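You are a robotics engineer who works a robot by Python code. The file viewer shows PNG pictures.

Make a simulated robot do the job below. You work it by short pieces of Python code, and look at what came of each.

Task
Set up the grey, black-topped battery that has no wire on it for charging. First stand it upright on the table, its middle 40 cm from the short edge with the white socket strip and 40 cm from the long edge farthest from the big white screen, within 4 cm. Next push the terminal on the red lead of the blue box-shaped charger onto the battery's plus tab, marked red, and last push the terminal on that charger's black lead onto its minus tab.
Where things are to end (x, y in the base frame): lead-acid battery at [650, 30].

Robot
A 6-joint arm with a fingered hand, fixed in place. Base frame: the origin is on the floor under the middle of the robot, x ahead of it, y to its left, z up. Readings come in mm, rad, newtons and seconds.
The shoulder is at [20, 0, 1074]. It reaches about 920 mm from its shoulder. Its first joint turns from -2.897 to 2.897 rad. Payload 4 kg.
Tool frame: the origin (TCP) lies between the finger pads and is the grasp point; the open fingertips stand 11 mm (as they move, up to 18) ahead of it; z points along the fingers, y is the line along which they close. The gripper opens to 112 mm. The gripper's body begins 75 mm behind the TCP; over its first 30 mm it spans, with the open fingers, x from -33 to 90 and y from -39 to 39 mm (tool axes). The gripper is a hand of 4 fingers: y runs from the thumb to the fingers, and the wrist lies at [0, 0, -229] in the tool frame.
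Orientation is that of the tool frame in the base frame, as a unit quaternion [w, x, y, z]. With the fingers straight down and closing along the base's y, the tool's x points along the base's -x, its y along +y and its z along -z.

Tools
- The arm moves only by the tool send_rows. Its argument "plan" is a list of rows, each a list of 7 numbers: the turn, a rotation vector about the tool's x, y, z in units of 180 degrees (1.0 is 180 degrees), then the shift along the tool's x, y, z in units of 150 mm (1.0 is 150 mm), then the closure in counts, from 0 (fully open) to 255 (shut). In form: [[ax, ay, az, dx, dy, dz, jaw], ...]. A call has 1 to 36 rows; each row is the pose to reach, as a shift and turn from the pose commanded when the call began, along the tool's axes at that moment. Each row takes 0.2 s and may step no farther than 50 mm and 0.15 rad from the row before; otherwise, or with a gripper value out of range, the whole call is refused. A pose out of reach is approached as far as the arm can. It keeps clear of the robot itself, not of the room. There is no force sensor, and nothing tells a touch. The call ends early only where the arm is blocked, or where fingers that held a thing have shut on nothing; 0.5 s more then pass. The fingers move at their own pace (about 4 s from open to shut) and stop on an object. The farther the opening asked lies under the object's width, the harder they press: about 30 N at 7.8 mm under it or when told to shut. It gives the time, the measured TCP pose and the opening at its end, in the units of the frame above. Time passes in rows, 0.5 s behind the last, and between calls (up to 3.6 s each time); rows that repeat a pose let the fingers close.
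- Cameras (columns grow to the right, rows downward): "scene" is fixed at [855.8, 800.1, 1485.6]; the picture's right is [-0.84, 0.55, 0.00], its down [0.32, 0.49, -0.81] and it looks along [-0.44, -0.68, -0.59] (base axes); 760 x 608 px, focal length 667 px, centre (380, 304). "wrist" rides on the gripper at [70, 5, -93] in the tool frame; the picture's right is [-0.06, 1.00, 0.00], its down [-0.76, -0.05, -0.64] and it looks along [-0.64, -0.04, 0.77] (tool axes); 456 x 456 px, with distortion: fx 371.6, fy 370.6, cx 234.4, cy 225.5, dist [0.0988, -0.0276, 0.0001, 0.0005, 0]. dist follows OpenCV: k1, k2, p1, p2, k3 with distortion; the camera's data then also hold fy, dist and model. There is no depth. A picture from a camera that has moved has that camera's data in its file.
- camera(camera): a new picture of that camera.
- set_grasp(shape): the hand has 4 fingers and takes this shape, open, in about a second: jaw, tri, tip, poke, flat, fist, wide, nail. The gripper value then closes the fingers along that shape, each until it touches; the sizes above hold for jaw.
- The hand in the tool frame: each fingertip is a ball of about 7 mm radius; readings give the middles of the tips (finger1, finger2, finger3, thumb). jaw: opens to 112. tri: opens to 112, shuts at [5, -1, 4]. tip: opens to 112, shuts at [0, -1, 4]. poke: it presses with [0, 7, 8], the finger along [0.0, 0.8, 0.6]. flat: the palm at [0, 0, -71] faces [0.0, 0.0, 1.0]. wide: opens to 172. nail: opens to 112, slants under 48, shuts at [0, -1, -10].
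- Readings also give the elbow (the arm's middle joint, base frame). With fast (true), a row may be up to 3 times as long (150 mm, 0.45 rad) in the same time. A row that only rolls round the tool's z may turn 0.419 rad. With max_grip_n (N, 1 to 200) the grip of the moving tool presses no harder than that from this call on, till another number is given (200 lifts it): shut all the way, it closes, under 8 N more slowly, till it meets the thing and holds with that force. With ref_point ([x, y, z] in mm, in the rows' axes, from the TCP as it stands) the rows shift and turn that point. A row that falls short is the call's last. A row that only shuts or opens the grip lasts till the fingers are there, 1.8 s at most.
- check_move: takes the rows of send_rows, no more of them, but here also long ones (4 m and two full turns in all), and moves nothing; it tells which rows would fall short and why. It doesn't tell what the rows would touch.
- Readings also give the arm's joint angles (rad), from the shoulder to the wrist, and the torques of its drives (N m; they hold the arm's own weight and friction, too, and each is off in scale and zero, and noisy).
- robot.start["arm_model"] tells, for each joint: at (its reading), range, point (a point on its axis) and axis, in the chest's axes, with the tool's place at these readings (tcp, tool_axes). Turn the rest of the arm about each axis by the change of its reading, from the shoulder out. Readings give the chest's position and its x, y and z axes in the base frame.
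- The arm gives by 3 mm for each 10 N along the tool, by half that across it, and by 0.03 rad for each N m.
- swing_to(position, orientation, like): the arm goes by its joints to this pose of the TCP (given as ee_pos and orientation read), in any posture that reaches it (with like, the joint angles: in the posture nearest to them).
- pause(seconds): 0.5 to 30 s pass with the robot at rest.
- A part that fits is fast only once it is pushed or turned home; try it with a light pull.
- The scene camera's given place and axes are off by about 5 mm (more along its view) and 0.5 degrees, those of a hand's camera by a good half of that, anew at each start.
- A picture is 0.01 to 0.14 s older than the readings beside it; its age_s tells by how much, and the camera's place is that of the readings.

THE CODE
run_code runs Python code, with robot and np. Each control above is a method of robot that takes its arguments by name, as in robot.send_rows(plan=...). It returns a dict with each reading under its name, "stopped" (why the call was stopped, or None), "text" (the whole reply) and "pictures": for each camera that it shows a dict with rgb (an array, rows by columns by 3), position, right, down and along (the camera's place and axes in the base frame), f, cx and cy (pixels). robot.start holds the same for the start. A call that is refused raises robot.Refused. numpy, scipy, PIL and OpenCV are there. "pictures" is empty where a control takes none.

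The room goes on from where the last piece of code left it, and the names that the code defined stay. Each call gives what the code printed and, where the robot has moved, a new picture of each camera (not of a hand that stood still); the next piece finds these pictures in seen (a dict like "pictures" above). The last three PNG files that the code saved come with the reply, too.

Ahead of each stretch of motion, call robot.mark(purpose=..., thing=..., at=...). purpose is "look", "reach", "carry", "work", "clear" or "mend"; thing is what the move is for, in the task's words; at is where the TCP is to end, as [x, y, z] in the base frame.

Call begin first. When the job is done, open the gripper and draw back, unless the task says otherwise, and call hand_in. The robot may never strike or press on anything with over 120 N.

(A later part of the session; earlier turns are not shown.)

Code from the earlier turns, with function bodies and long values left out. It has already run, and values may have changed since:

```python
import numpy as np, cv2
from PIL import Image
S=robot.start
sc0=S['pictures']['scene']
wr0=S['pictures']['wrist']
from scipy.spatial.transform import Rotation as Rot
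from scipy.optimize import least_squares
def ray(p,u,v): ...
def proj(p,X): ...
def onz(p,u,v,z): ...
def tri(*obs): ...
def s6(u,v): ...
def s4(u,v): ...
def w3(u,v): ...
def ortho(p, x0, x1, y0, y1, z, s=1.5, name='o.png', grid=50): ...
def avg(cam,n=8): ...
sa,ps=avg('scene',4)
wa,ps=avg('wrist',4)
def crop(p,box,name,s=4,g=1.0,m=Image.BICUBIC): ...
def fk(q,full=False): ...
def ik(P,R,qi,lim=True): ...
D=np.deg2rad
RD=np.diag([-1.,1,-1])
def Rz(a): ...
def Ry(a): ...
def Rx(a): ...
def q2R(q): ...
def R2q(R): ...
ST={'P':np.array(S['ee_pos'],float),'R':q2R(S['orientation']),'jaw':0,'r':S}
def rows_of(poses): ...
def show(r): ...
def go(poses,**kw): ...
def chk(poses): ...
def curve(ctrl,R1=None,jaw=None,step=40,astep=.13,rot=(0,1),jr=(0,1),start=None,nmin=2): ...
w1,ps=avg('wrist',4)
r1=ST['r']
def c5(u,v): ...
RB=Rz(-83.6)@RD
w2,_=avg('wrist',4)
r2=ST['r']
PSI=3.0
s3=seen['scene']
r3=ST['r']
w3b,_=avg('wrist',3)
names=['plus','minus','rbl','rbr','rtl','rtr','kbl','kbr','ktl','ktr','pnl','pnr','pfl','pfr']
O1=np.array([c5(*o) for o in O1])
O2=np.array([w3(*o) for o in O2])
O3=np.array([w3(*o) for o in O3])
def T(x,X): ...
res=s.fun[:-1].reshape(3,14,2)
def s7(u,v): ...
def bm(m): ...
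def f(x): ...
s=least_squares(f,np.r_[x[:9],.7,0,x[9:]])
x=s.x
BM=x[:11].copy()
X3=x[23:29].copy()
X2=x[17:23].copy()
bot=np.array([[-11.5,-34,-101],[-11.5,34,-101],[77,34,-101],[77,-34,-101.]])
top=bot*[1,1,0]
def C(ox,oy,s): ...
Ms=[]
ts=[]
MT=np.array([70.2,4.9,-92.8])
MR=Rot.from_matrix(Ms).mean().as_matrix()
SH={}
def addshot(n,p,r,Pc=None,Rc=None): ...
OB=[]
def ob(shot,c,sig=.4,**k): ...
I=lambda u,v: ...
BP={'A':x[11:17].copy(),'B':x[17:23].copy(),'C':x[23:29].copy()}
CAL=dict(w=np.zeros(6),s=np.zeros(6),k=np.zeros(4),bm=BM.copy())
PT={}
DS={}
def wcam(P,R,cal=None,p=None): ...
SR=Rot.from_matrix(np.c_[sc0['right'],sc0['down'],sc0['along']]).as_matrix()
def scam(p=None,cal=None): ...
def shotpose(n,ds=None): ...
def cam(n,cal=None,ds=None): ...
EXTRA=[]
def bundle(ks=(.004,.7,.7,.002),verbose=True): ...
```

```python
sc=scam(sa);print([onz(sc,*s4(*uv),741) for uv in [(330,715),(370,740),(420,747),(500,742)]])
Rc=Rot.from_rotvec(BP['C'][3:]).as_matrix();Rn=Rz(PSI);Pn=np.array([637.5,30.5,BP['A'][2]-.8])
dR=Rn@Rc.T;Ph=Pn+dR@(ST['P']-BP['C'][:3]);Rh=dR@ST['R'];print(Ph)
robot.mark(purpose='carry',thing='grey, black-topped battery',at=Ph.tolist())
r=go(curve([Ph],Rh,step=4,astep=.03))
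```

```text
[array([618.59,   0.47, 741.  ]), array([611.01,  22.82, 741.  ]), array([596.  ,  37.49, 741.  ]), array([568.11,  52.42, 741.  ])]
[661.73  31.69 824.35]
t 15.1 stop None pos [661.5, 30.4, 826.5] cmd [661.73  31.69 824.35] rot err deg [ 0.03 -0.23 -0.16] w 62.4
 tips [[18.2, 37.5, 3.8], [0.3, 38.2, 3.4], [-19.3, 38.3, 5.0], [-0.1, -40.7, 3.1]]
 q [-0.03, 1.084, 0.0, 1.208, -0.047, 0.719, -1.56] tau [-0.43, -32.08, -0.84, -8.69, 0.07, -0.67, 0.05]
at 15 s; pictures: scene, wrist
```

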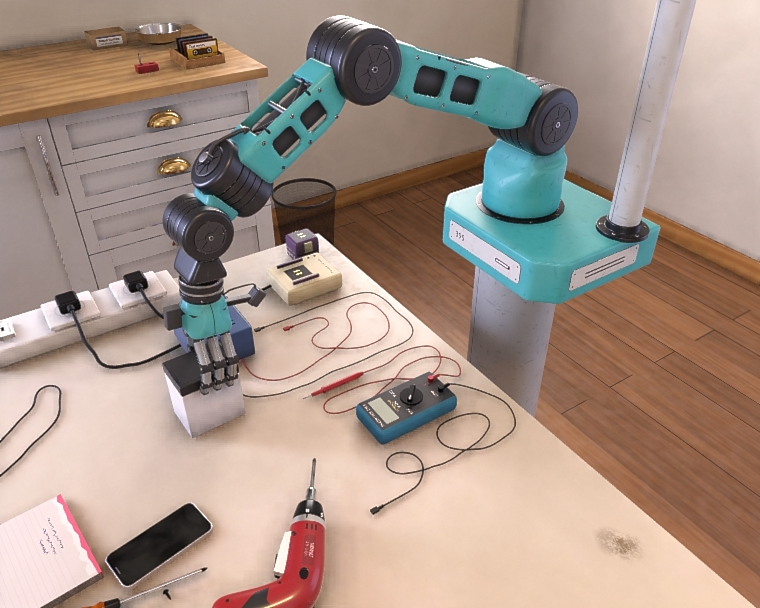

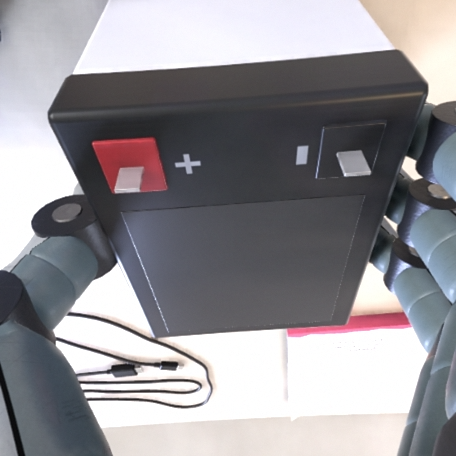

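```python
w4,_=avg('wrist',3);s4_=seen['scene'];r4=ST['r']
robot.mark(purpose='clear',thing='grey, black-topped battery',at=[625,20,890])
pl=[(ST['P'],ST['R'],60)]
pl+=curve([(657,32,875),(625,20,890)],Rz(2)@Ry(3)@RD,start=pl[-1],step=22)
r=go(pl)
w5,_=avg('wrist',4);s5,_=avg('scene',4);r5=r
addshot('w5',w5,r5,ST['P'],ST['R'])
crop(w5,(0,0,456,456),'a.png',3,.6)
crop(s5,(130,310,290,450),'c.png',7,.8)
```

```text
t 17.9 stop None pos [624.1, 19.2, 890.0] cmd [625.  20. 890.] rot err deg [ 0.06 -0.13  0.18] w 85.4
 tips [[19.1, 48.8, 4.2], [-0.5, 49.0, 5.1], [-18.9, 50.6, 5.5], [-0.2, -51.5, 3.6]]
 q [-0.03, 0.99, 0.0, 1.175, -0.003, 1.028, -1.576] tau [0.28, -24.02, -0.83, -5.41, 0.08, 0.06, 0.01]
w5 [622.85  20.24 889.82] [624.1, 19.2, 890.0] [625.  20. 890.]
at 18 s; pictures: scene, wrist, a.png, c.png
```

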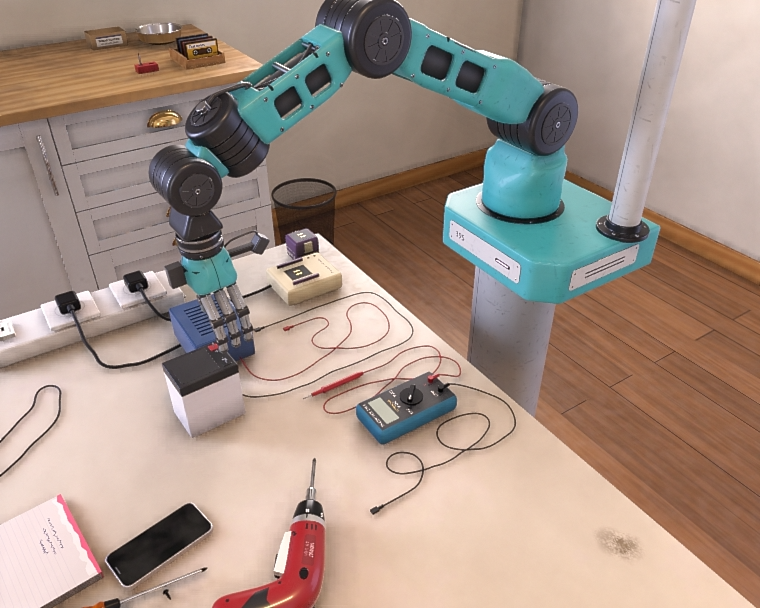

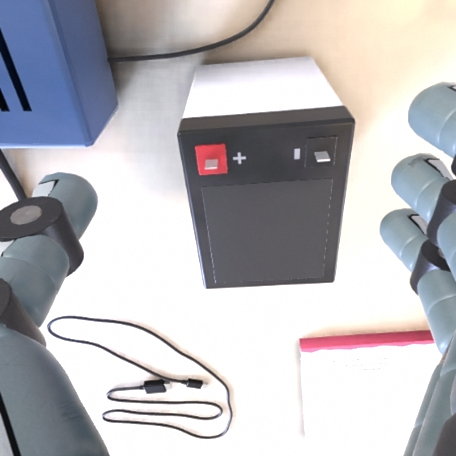

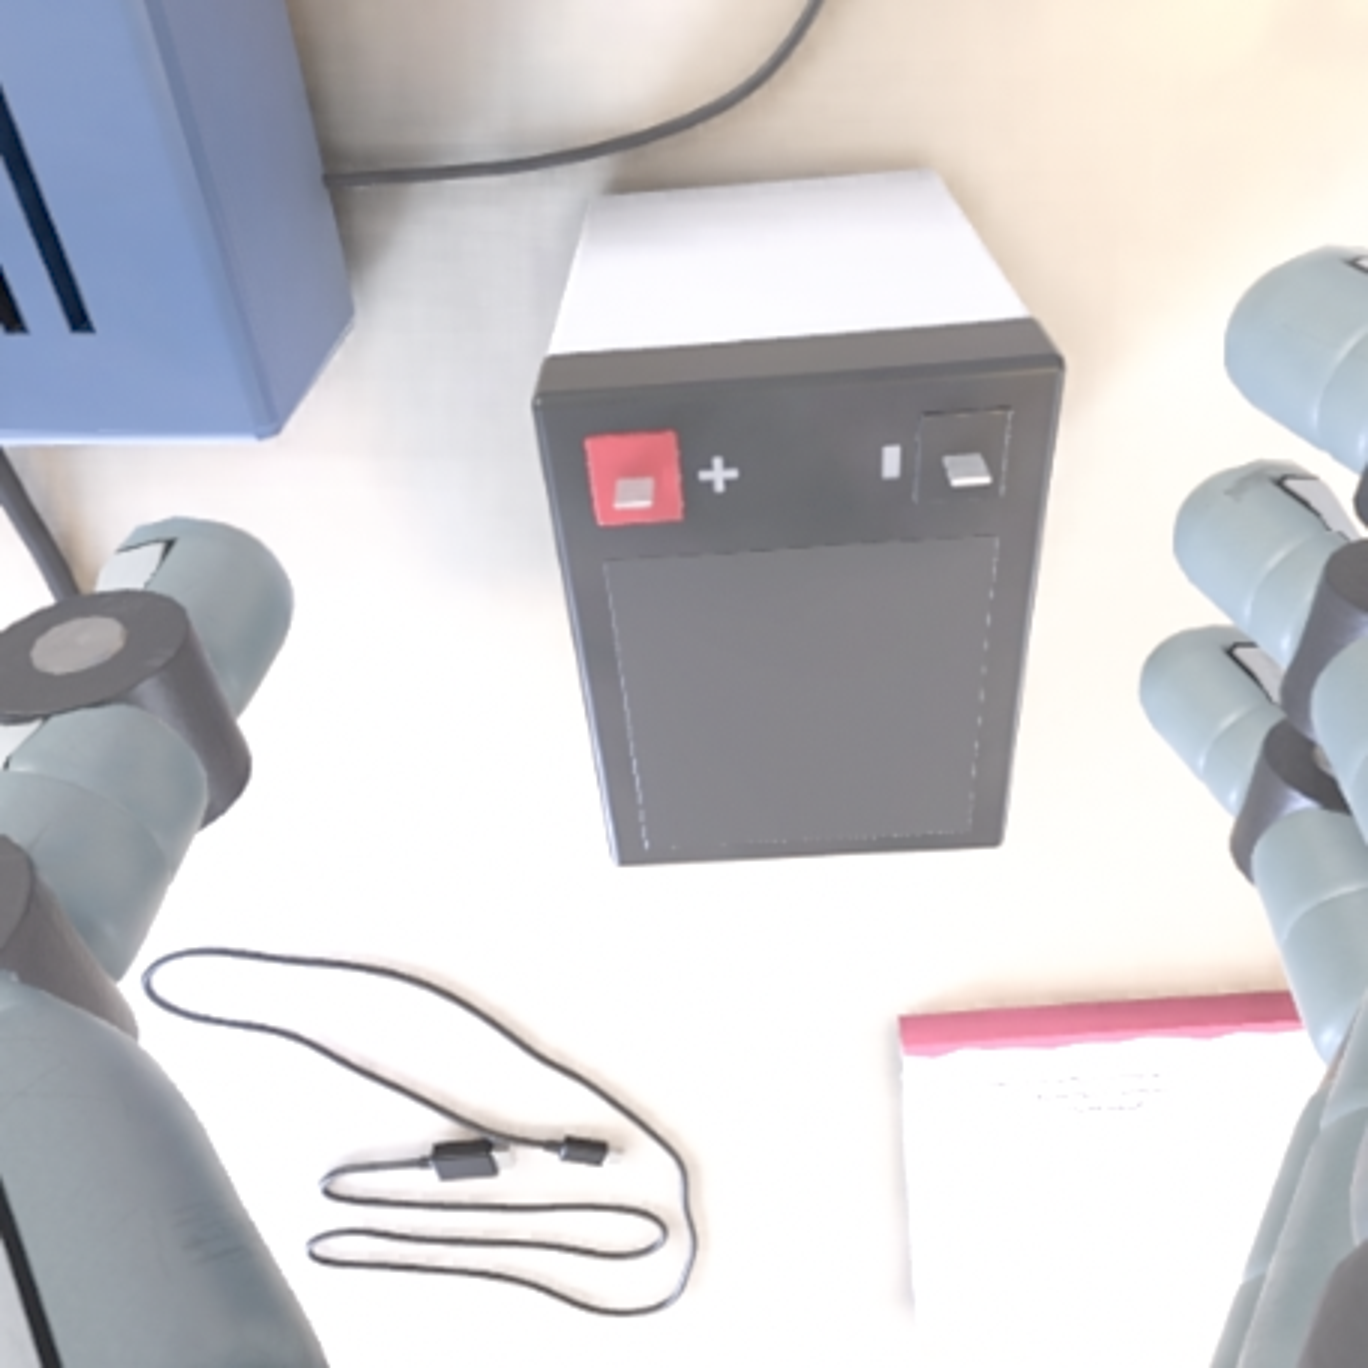

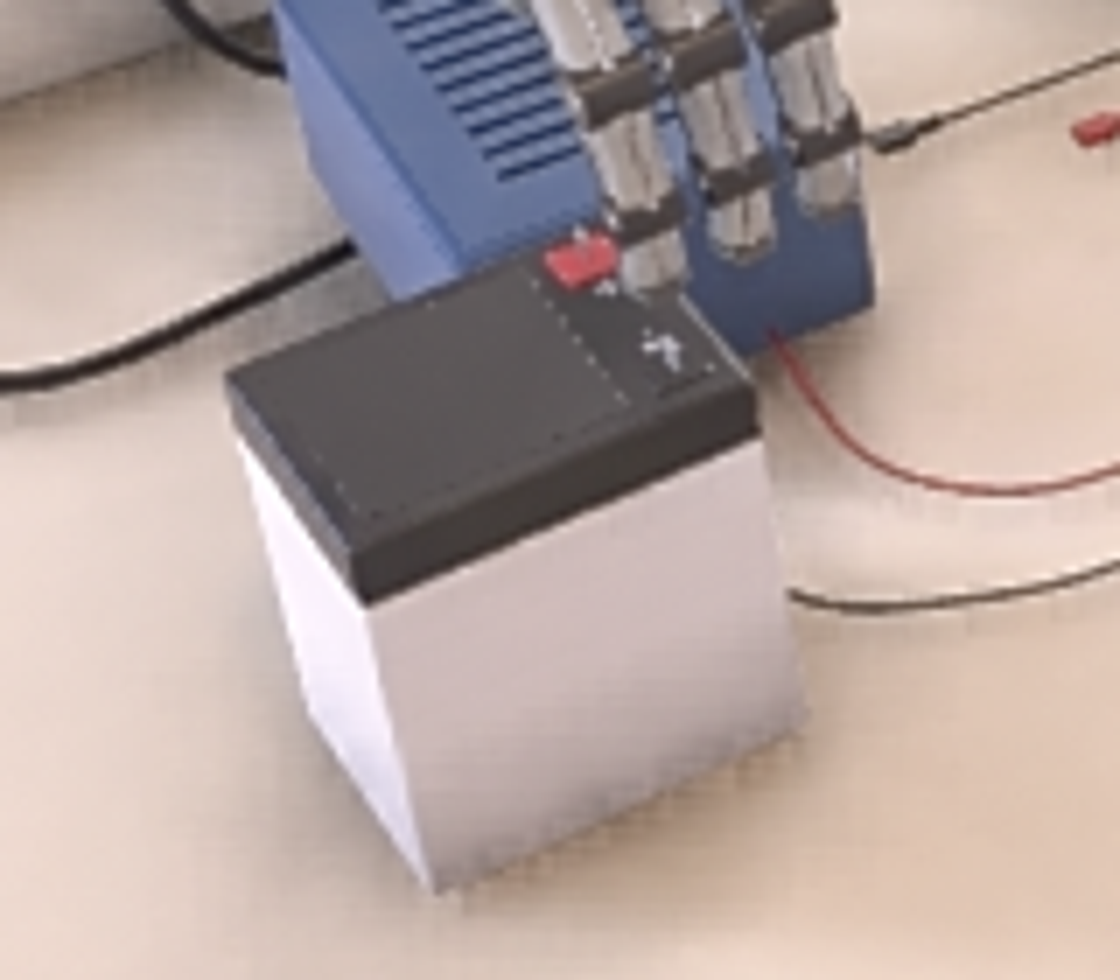

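```python
def sph(c,p,r=7,n=60):
    v=c-p['position'];d=np.linalg.norm(v);v/=d;a=np.cross(v,[0.3,.2,1]);a/=np.linalg.norm(a);b=np.cross(v,a)
    t=np.linspace(0,2*np.pi,n);rr=r*np.sqrt(1-r*r/d/d)
    return c-v*r*r/d+rr*(np.cos(t)[:,None]*a+np.sin(t)[:,None]*b)
def over(p,box,name,s,lines=(),pts=(),g=.8):
    a=(255*(p['rgb']/255.)**g).astype(np.uint8)
    im=Image.fromarray(a).crop(box);im=np.array(im.resize((im.width*s,im.height*s),Image.BICUBIC))
    for L in lines:
        uv=(proj(p,L)-box[:2]+.5)*s;cv2.polylines(im,[np.round(uv*16).astype(np.int32)],False,(0,255,0),1,cv2.LINE_AA,4)
    for X in pts:
        uv=((proj(p,X)-box[:2]+.5)*s)[0];cv2.drawMarker(im,tuple(int(round(k)) for k in uv),(255,255,0),cv2.MARKER_CROSS,7,1)
    Image.fromarray(im).save(name)
P,R=shotpose('w5');tp=np.array([[19,49.6,4.7],[0,49.6,4.7],[-19,49.6,4.7],[0,-50.8,3.4]])@R.T+P
c=cam('w5');over(c,(0,60,456,300),'a.png',3,[sph(t,c) for t in tp],tp)
c=scam(s5);over(c,(170,290,270,370),'b.png',12,[sph(t,c) for t in tp],tp)
crop(w5,(170,110,360,300),'c.png',7,.6)
```

```text
at 18 s; pictures: a.png, b.png, c.png
```

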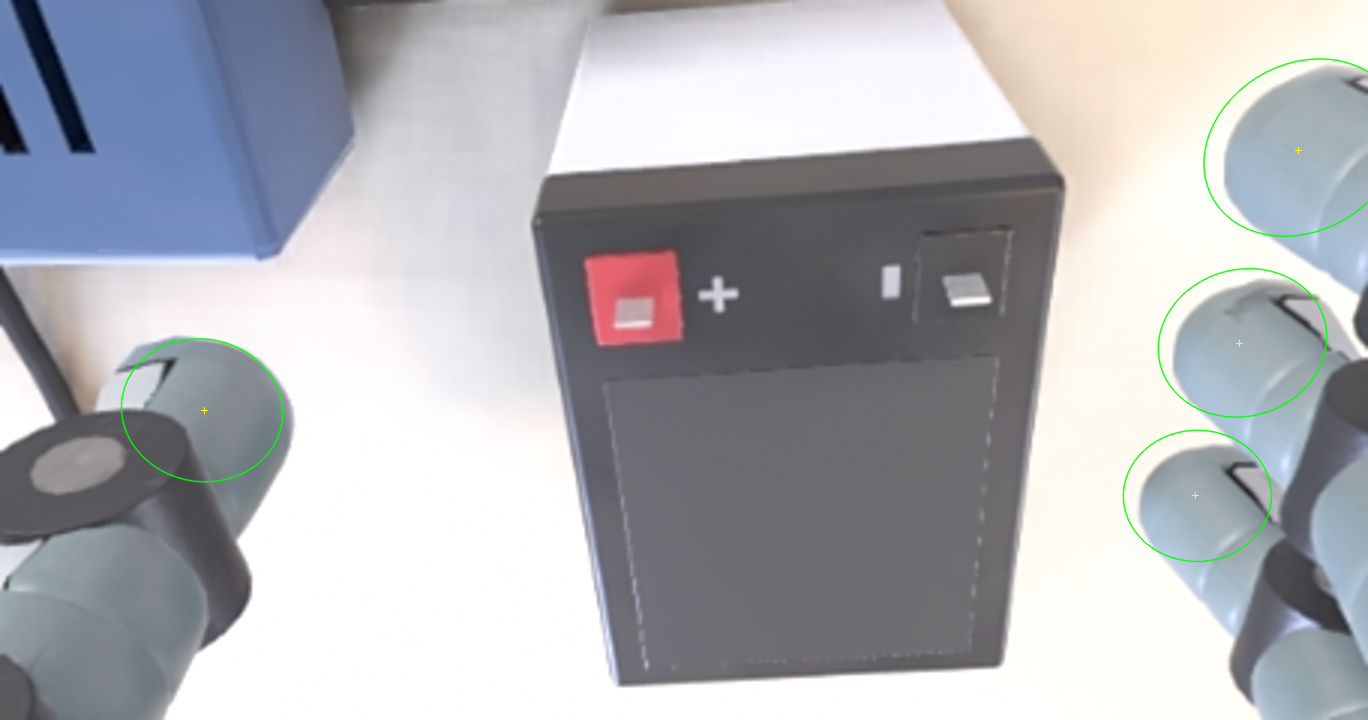

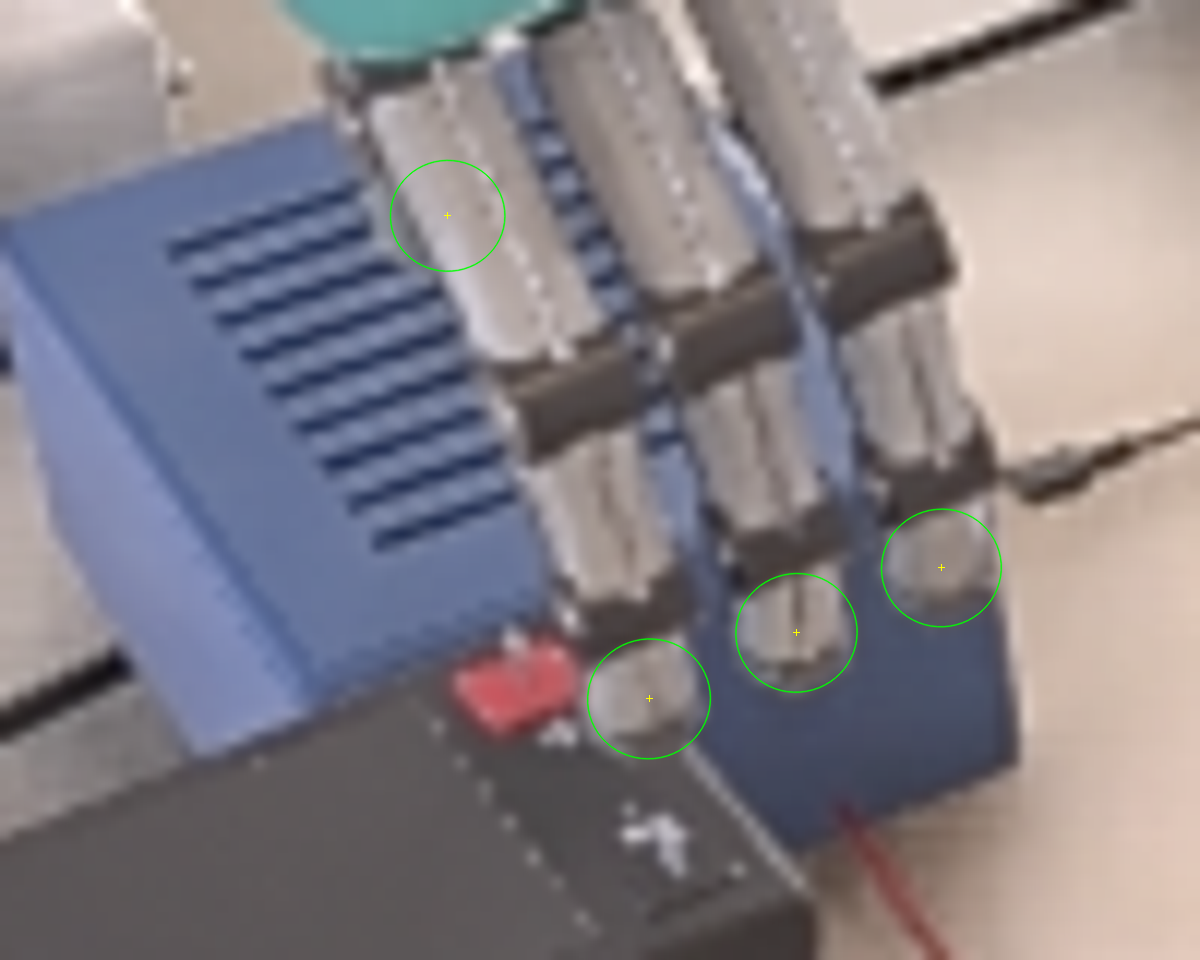

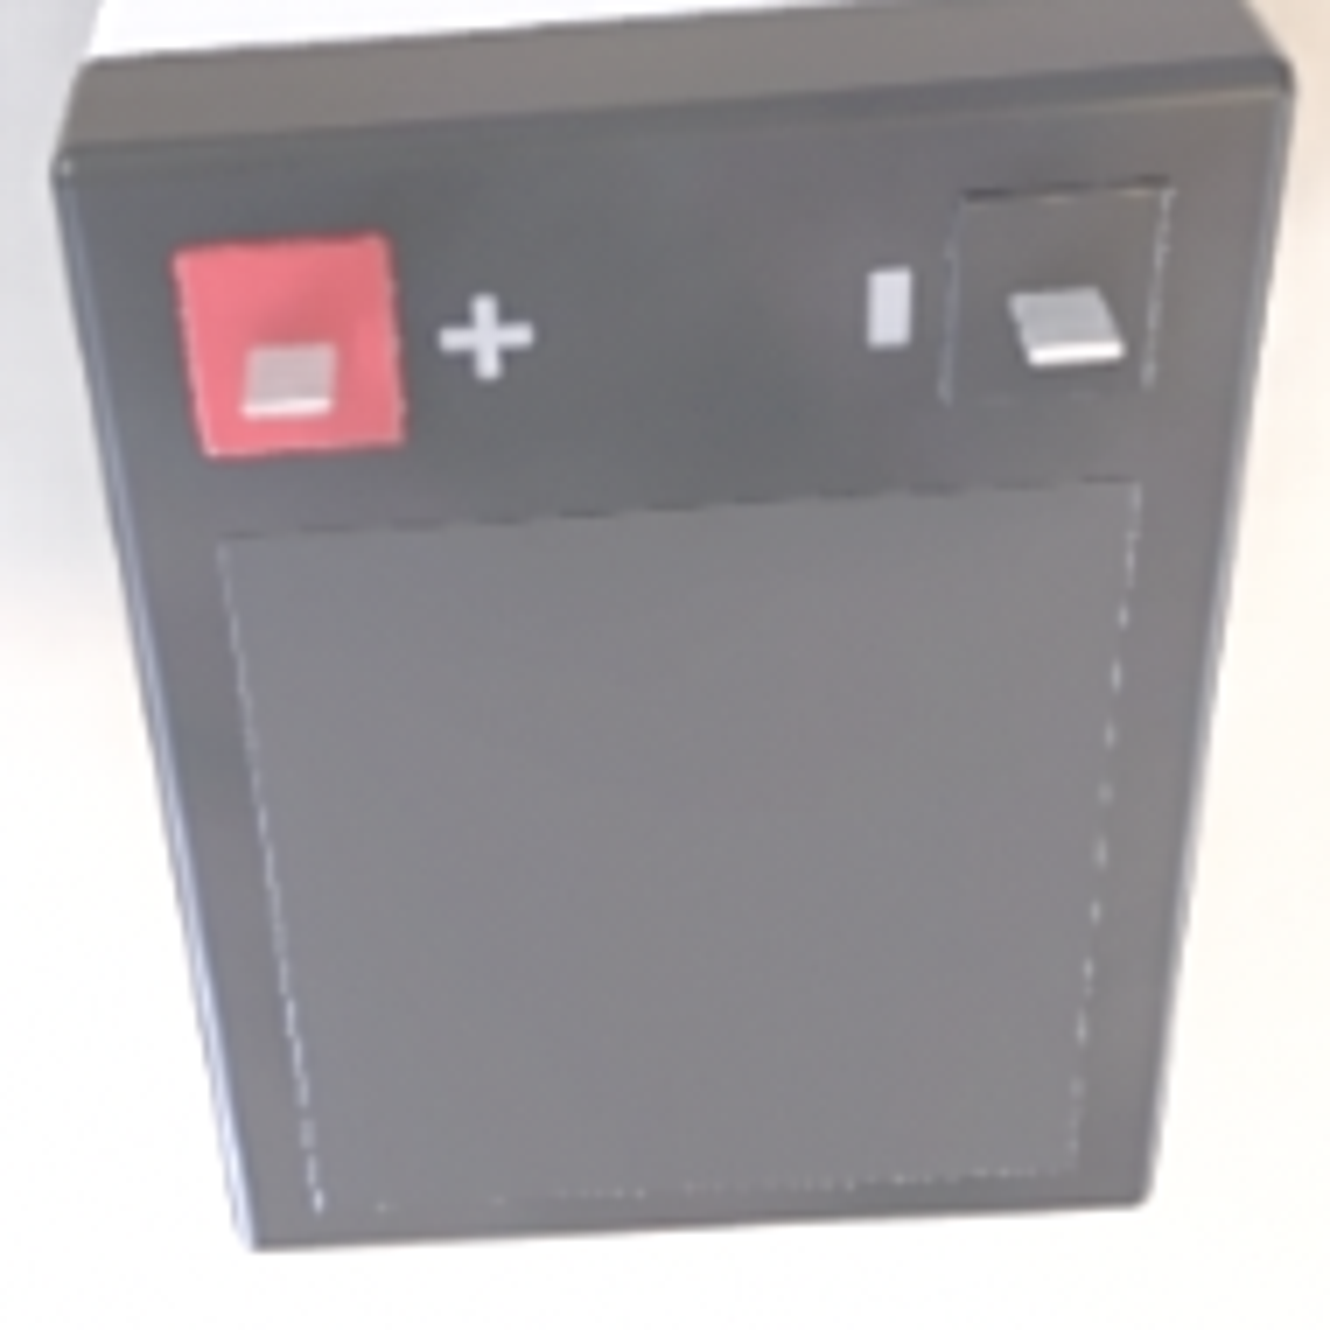

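```python
O5=[(486,337),(889,309),(249,346),(334,343),(243,402),(332,398),(1008,293),(1099,287),(1031,347),(1124,342),(219,537),(1138,481),(320,1210),(1073,1170)]
ob('w5',C(170,110,7),**{'D_'+n:o for n,o in zip(names,O5)})
ob('s',C(170,290,12),sig=.7,D_plus=(562,733))
BP['D']=np.r_[637,30,843,0,0,D(3)]
TP5=np.array([[19,49.6,4.7],[0,49.6,4.7],[-19,49.6,4.7],[0,-50.8,3.4]])
U5=np.array([C(0,60,3)(*u) for u in [(1310,151),(1247,347),(1206,504),(207,414)]]);V5=np.array([C(170,290,12)(*u) for u in [(937,557),(792,625),(646,692)]])
def g5(cal,ds,bp,pt):
    P,R=shotpose('w5',ds);tp=TP5@R.T+P
    return np.r_[((proj(cam('w5',cal,ds),tp)-U5)/2.5).ravel(),((proj(cam('s',cal),tp[:3])-V5)/.9).ravel()]
EXTRA[:]=[g5]
sd=bundle()
robot.mark(purpose='reach',thing='terminal on the red lead',at=[473,-92,740])
r=robot.set_grasp(shape='nail');print(r['text']);ST['jaw']=0
```

```text
s rms 0.16 []
w0 rms 0.17 []
w1 rms 0.23 []
w2 rms 0.22 []
w3 rms 0.35 []
w5 rms 0.22 []
cost 35.85521988418046
w [-2.69  3.05 10.37] [0.1  0.21 0.21] sd [0.49 0.46 0.75] [0.14 0.15 0.15]
s [-0.8  -0.66  7.2 ] [ 0.06 -0.04  0.04] sd [4.   3.09 2.55] [0.19 0.23 0.13]
k [0.001, -0.0738, -0.1126, 0.0004] bm [11.74 22.01  2.46  0.12  6.9  12.53 71.16 27.97 -0.31  0.97 -0.17] cam in tool [ 61.39   1.63 -86.81]
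w0 [0.03 0.1  0.16] [ 0.04 -0.01 -0.01]
w1 [-0.11 -0.07  0.03] [-0.01  0.    0.07]
w2 [ 0.06 -0.01 -0.25] [ 0.02 -0.04 -0.06]
w3 [ 0. -0.  0.] [0. 0. 0.]
w5 [0.03 0.01 0.07] [-0.01  0.03  0.01]
A [352.4  454.47 841.35] [  0.01   0.04 -83.5 ] [0.54 0.52 0.8 ]
B [352.39 454.37 841.39] [ -0.04  -0.08 -83.58] [0.57 0.58 0.8 ]
C [648.63  31.24 857.25] [-1.91  7.45  2.71] [0.68 0.64 0.84]
D [636.14  30.2  841.34] [ 0.01 -0.04  2.59] [0.68 0.6  0.81]
dt [585.93 219.64 763.19] [0.79 1.2  1.4 ]
kt [ 518.96 -118.1   740.5 ] [1.33 2.94 2.11]
l1 [446.18 226.32 770.  ] [0.62 0.97 1.14]
l2 [468.37 226.49 770.26] [0.62 0.95 1.13]
l3 [469.54 174.29 770.28] [0.71 1.09 1.2 ]
l4 [446.5  174.43 769.84] [0.71 1.06 1.2 ]
mt [554.55 324.64 740.93] [0.75 0.99 1.35]
mx [460.6  304.84 742.11] [0.74 0.89 1.3 ]
pr [519.95  88.82 745.05] [0.88 1.43 1.44]
rt [473.95 -92.42 740.32] [1.31 2.89 2.1 ]
rx [424.59   3.4  739.76] [1.16 2.4  1.95]
time_s: 18.8
ee_pos: [624.3, 19.4, 889.6]
orientation: [-0.025, -0.019, 1.0, 0.0]
gripper_width: 111.7
shape: nail
fingertips: [[19.0, 84.7, -9.2], [0.2, 63.2, 4.4], [-18.5, 84.2, -7.9], [0.1, -63.9, 2.9]]
joint angles: [-0.031, 0.991, 0.0, 1.171, -0.003, 1.03, -1.576]
joint torques: [0.22, -24.96, -0.81, -5.4, -0.01, 0.0, 0.02]
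elbow: [365.3, 10.8, 1255.7]
chest position: [-1.1, 0.9, 1074.5]
chest axes: [[1.0, 0.0, 0.0], [0.0, 1.0, 0.0], [0.0, 0.0, 1.0]]
at 19 s; pictures: scene, wrist
```

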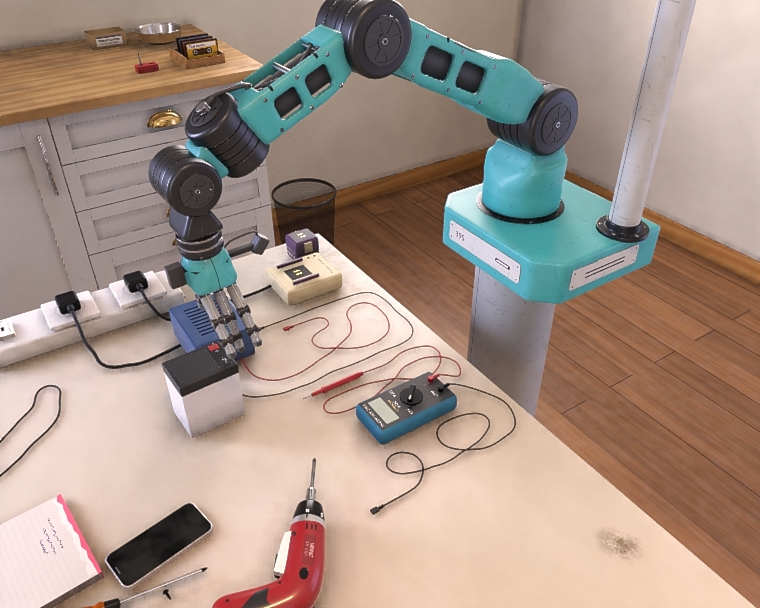

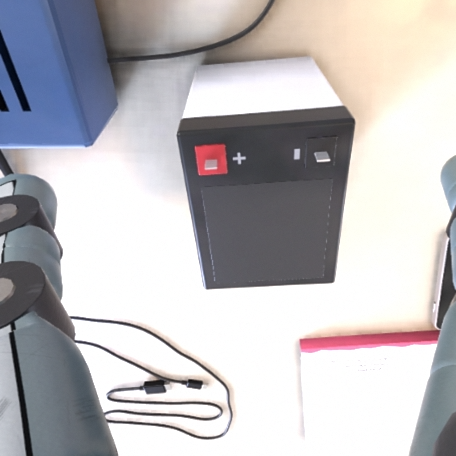

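```python
r=go(curve([(500,-70,890),(472,-92,850),(472,-92,775)],RD,jaw=205,step=24,jr=(0,.8)))
w6,_=avg('wrist',4);s6_,_=avg('scene',3);r6=r
addshot('w6',w6,r6,ST['P'],ST['R'])
crop(w6,(130,40,370,280),'a.png',5,.8)
crop(s6_,(220,230,360,350),'c.png',8,.8)
```

```text
t 22.3 stop None pos [470.7, -92.5, 775.7] cmd [472. -92. 775.] rot err deg [-0.23  0.11 -0.11] w 21.6
 tips [[18.5, 82.7, -8.2], [-0.1, 16.2, -10.0], [-19.3, 86.6, -9.6], [-0.4, -20.6, -11.1]]
 q [0.199, 0.922, 0.0, 1.904, 0.005, 0.318, -1.77] tau [-0.28, -21.21, -0.93, -2.39, 0.0, -0.11, 0.06]
w6 [470.17 -91.56 774.23] [470.7, -92.5, 775.7] [472. -92. 775.]
at 22 s; pictures: scene, wrist, a.png, c.png
```

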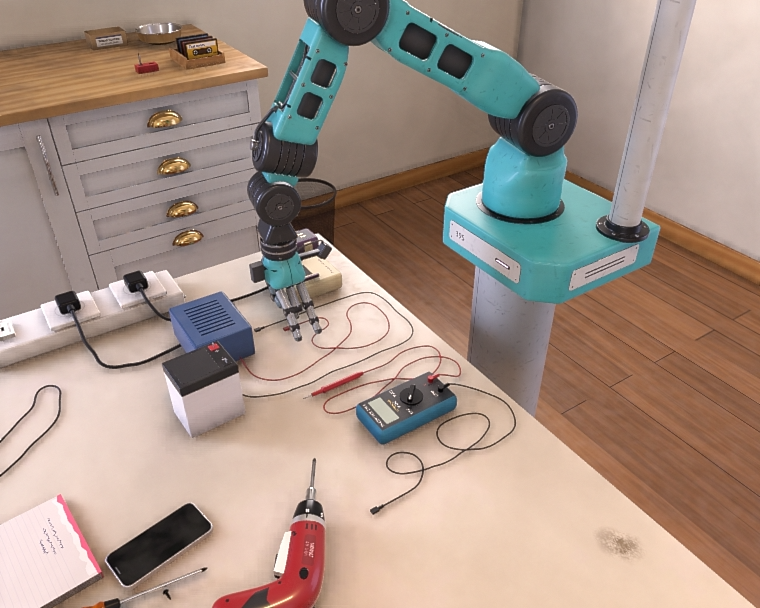

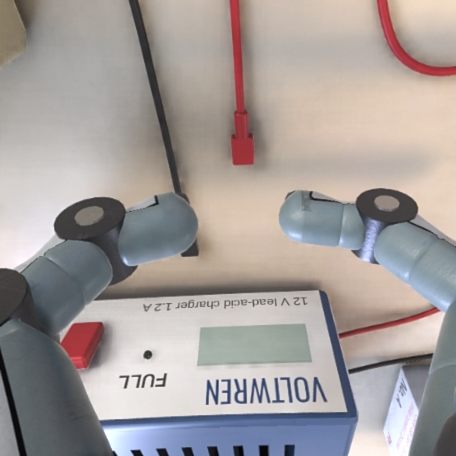

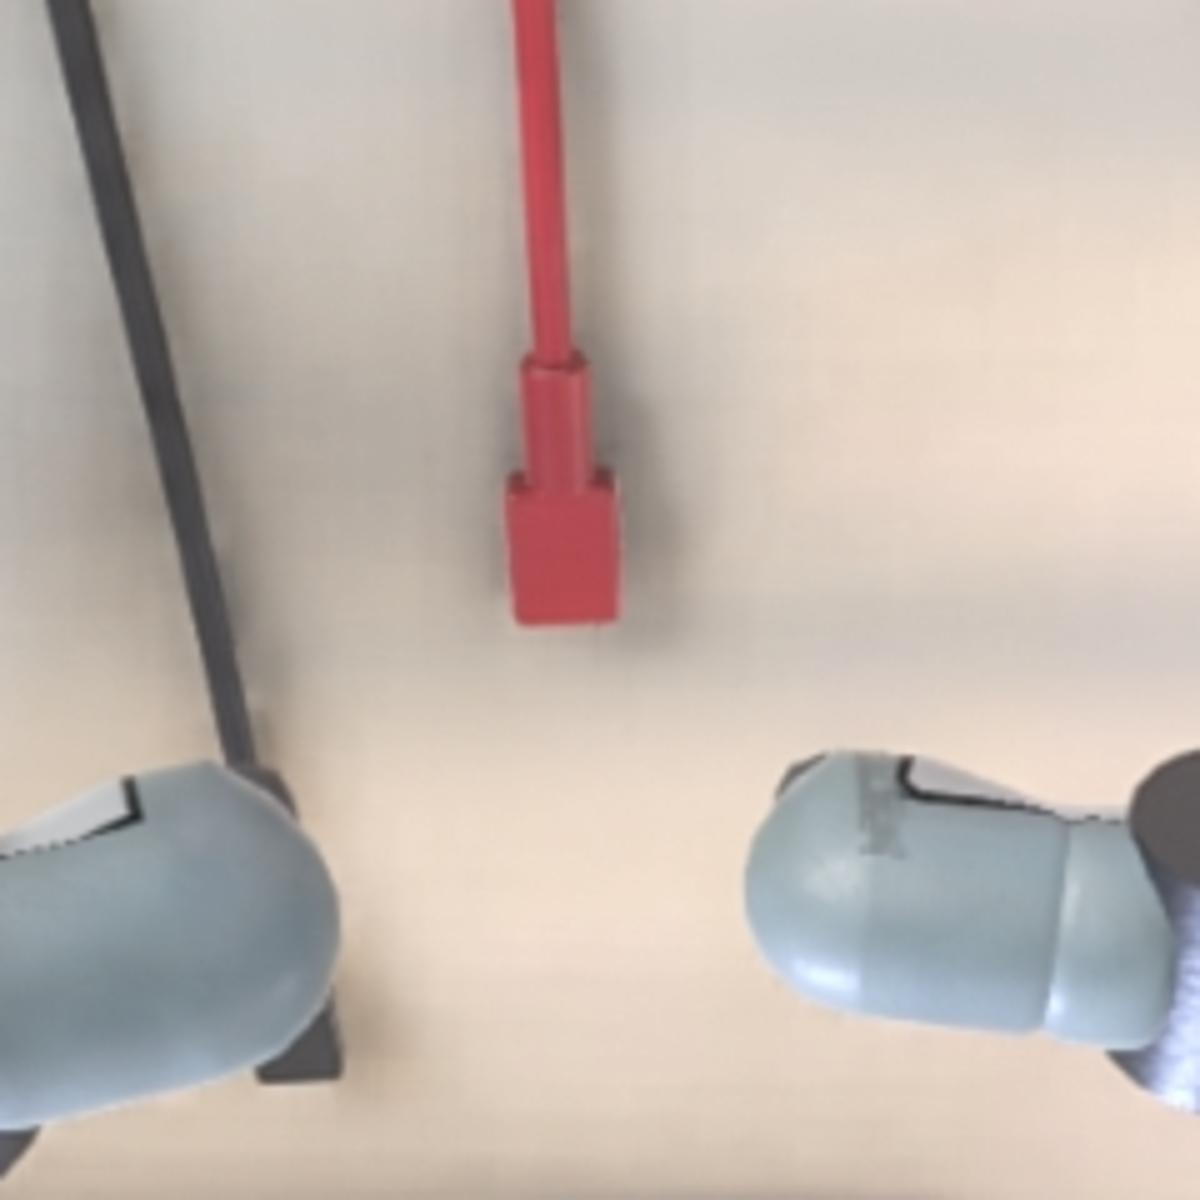

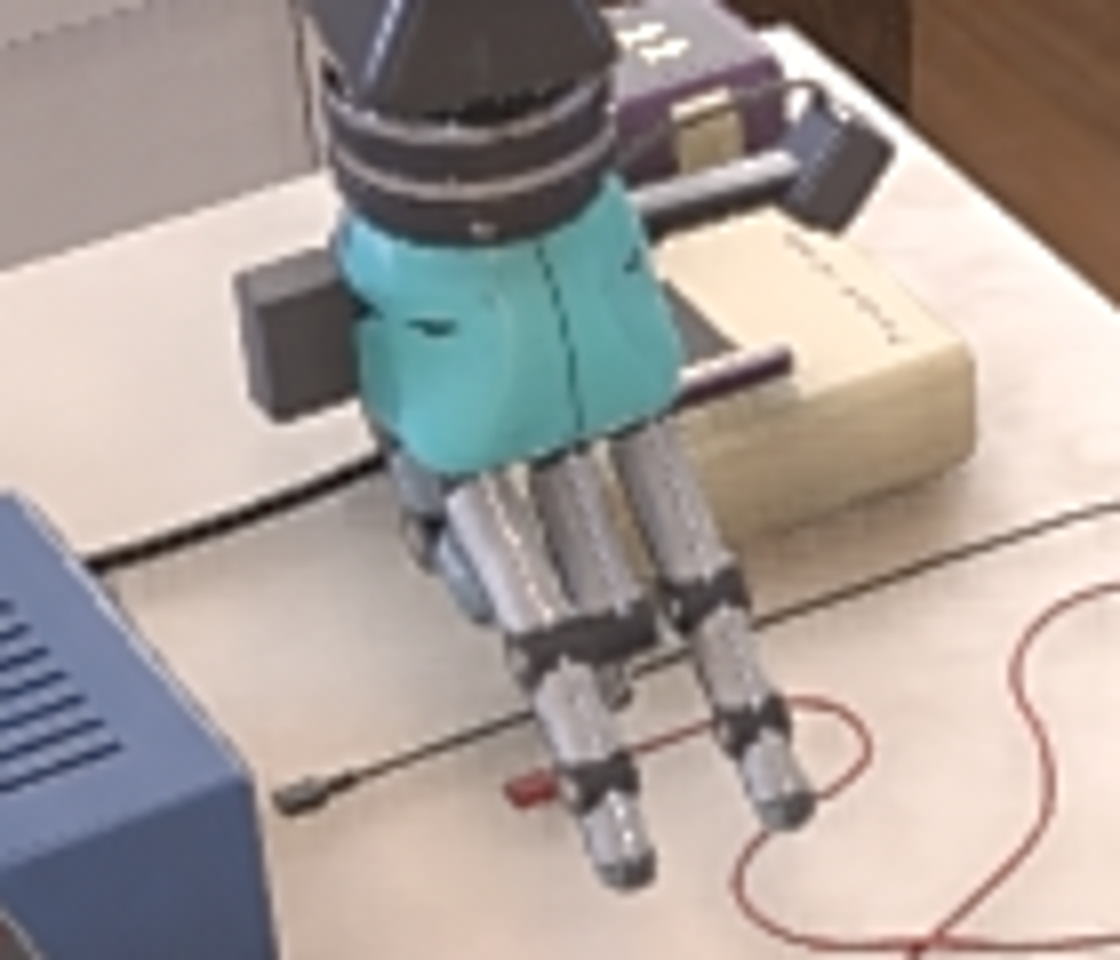

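```python
c6=C(130,40,5)
ob('w6',c6,sig=.6,rt=(563,547))
sd=bundle()
c=cam('w6')
zt=PT['rt'][2]
for uv in [(507,490),(619,487),(515,625),(618,622),(523,372),(587,370),(527,490),(592,488)]: print(uv,onz(c,*c6(*uv),zt+2))
for uv in [(512,473),(612,469)]: print(uv,onz(c,*c6(*uv),zt-2))
for uv in [(535,0),(552,350),(70,0),(235,740)]: print(uv,onz(c,*c6(*uv),zt))
for uv in [(258,1082),(342,1079)]: print(uv,onz(c,*c6(*uv),zt+2))
P,R=shotpose('w6');tp=np.array([[0,16.6,-10],[0,-19.8,-10.8]])@R.T+P
over(c,(130,90,370,280),'a.png',5,[sph(t,c) for t in tp],tp)
crop(w6,(220,100,270,175),'b.png',16,.8)
```

```text
s rms 0.17 []
w0 rms 0.17 []
w1 rms 0.23 []
w2 rms 0.22 []
w3 rms 0.36 []
w5 rms 0.22 []
w6 rms 0.02 []
cost 35.98353155549036
w [-2.78  2.99 10.28] [0.06 0.24 0.17] sd [0.46 0.44 0.73] [0.12 0.13 0.11]
s [-0.63 -0.84  7.05] [ 0.05 -0.05  0.03] sd [3.39 2.99 2.53] [0.18 0.19 0.12]
k [0.0012, -0.0893, -0.1402, 0.0004] bm [11.74 22.    2.45  0.12  6.89 12.53 71.15 27.95 -0.31  0.97 -0.16] cam in tool [ 61.5    1.55 -86.84]
w0 [0.03 0.07 0.13] [ 0.03 -0.01 -0.01]
w1 [-0.1  -0.03  0.04] [-0.02  0.    0.08]
w2 [ 0.08 -0.02 -0.19] [ 0.02 -0.04 -0.06]
w3 [ 0.  0. -0.] [-0.  0. -0.]
w5 [0.05 0.02 0.06] [-0.01  0.03  0.01]
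w6 [-0.05 -0.01 -0.03] [-0.  0.  0.]
A [352.36 454.54 841.49] [  0.01   0.04 -83.43] [0.53 0.5  0.75]
B [352.36 454.44 841.53] [ -0.04  -0.09 -83.52] [0.57 0.57 0.74]
C [648.55  31.2  857.34] [-1.91  7.44  2.77] [0.66 0.63 0.82]
D [636.11  30.2  841.48] [ 0.01 -0.04  2.66] [0.67 0.6  0.76]
dt [586.07 220.03 763.6 ] [0.72 0.9  1.12]
kt [ 519.39 -117.14  741.24] [0.93 1.85 1.46]
l1 [446.34 226.58 770.34] [0.51 0.77 0.91]
l2 [468.52 226.77 770.6 ] [0.51 0.73 0.89]
l3 [469.75 174.62 770.66] [0.55 0.82 0.93]
l4 [446.72 174.74 770.22] [0.53 0.8  0.93]
mt [554.64 324.94 741.29] [0.72 0.8  1.14]
mx [460.72 305.07 742.43] [0.69 0.74 1.13]
pr [520.2   89.28 745.52] [0.67 0.99 1.08]
rt [474.45 -91.36 741.15] [0.76 0.64 1.16]
rx [425.01   4.11 740.43] [0.79 1.64 1.37]
(507, 490) [468.78 -94.97 743.15]
(619, 487) [469.08 -87.25 743.15]
(515, 625) [479.45 -95.15 743.15]
(618, 622) [479.7  -87.65 743.15]
(523, 372) [460.47 -93.32 743.15]
(587, 370) [460.61 -89.1  743.15]
(527, 490) [468.87 -93.6  743.15]
(592, 488) [469.02 -89.11 743.15]
(512, 473) [469.5  -94.69 739.15]
(612, 469) [469.67 -87.6  739.15]
(535, 0) [439.04 -91.21 741.15]
(552, 350) [459.95 -91.35 741.15]
(70, 0) [ 437.46 -118.37  741.15]
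(235, 740) [ 489.43 -117.63  741.15]
(258, 1082) [ 524.55 -121.16  743.15]
(342, 1079) [ 524.7  -113.68  743.15]
at 22 s; pictures: a.png, b.png
```

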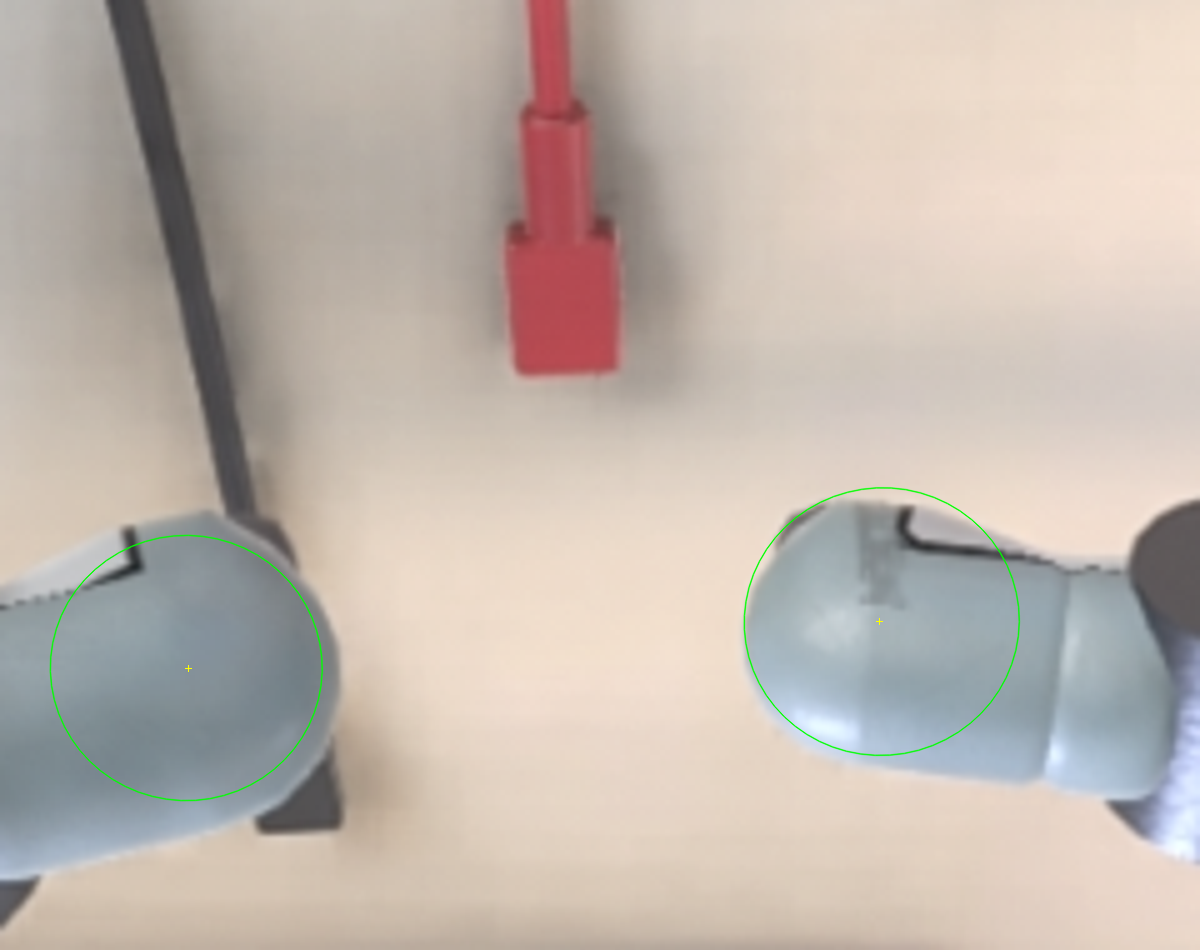

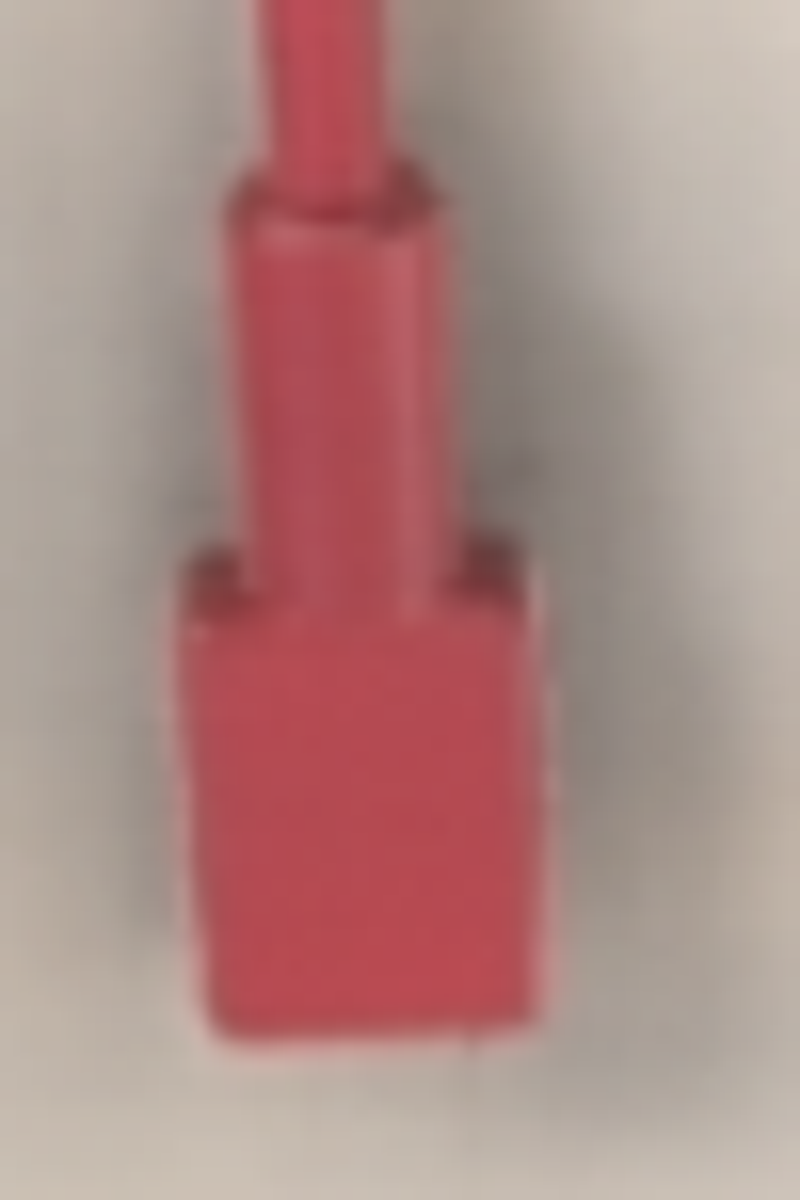

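```python
RG=Rz(-.8)@RD
r=go(curve([(472.8,-90.25,760),(472.8,-90.25,740.5)],RG,jaw=216,step=10))
w7,_=avg('wrist',4);r7=r
addshot('w7',w7,r7,ST['P'],ST['R'])
crop(w7,(160,110,320,270),'a.png',8,.8)
crop(w7,(0,226,456,456),'b.png',3,.8)
crop(w6,(0,226,456,456),'c.png',3,.8)
```

```text
t 23.8 stop None pos [471.3, -89.6, 741.6] cmd [472.8  -90.25 740.5 ] rot err deg [-0.23  0.23  0.23] w 16.6
 tips [[19.8, 82.8, -6.8], [0.6, 14.8, -10.3], [-19.3, 86.6, -9.6], [-0.1, -16.7, -10.8]]
 q [0.195, 1.004, 0.0, 1.878, 0.005, 0.264, -1.758] tau [-0.12, -22.11, -1.23, -2.47, -0.01, -0.12, -0.04]
w7 [471.61 -91.39 740.67] [471.3, -89.6, 741.6] [472.8  -90.25 740.5 ]
at 24 s; pictures: scene, wrist, a.png, b.png, c.png
```

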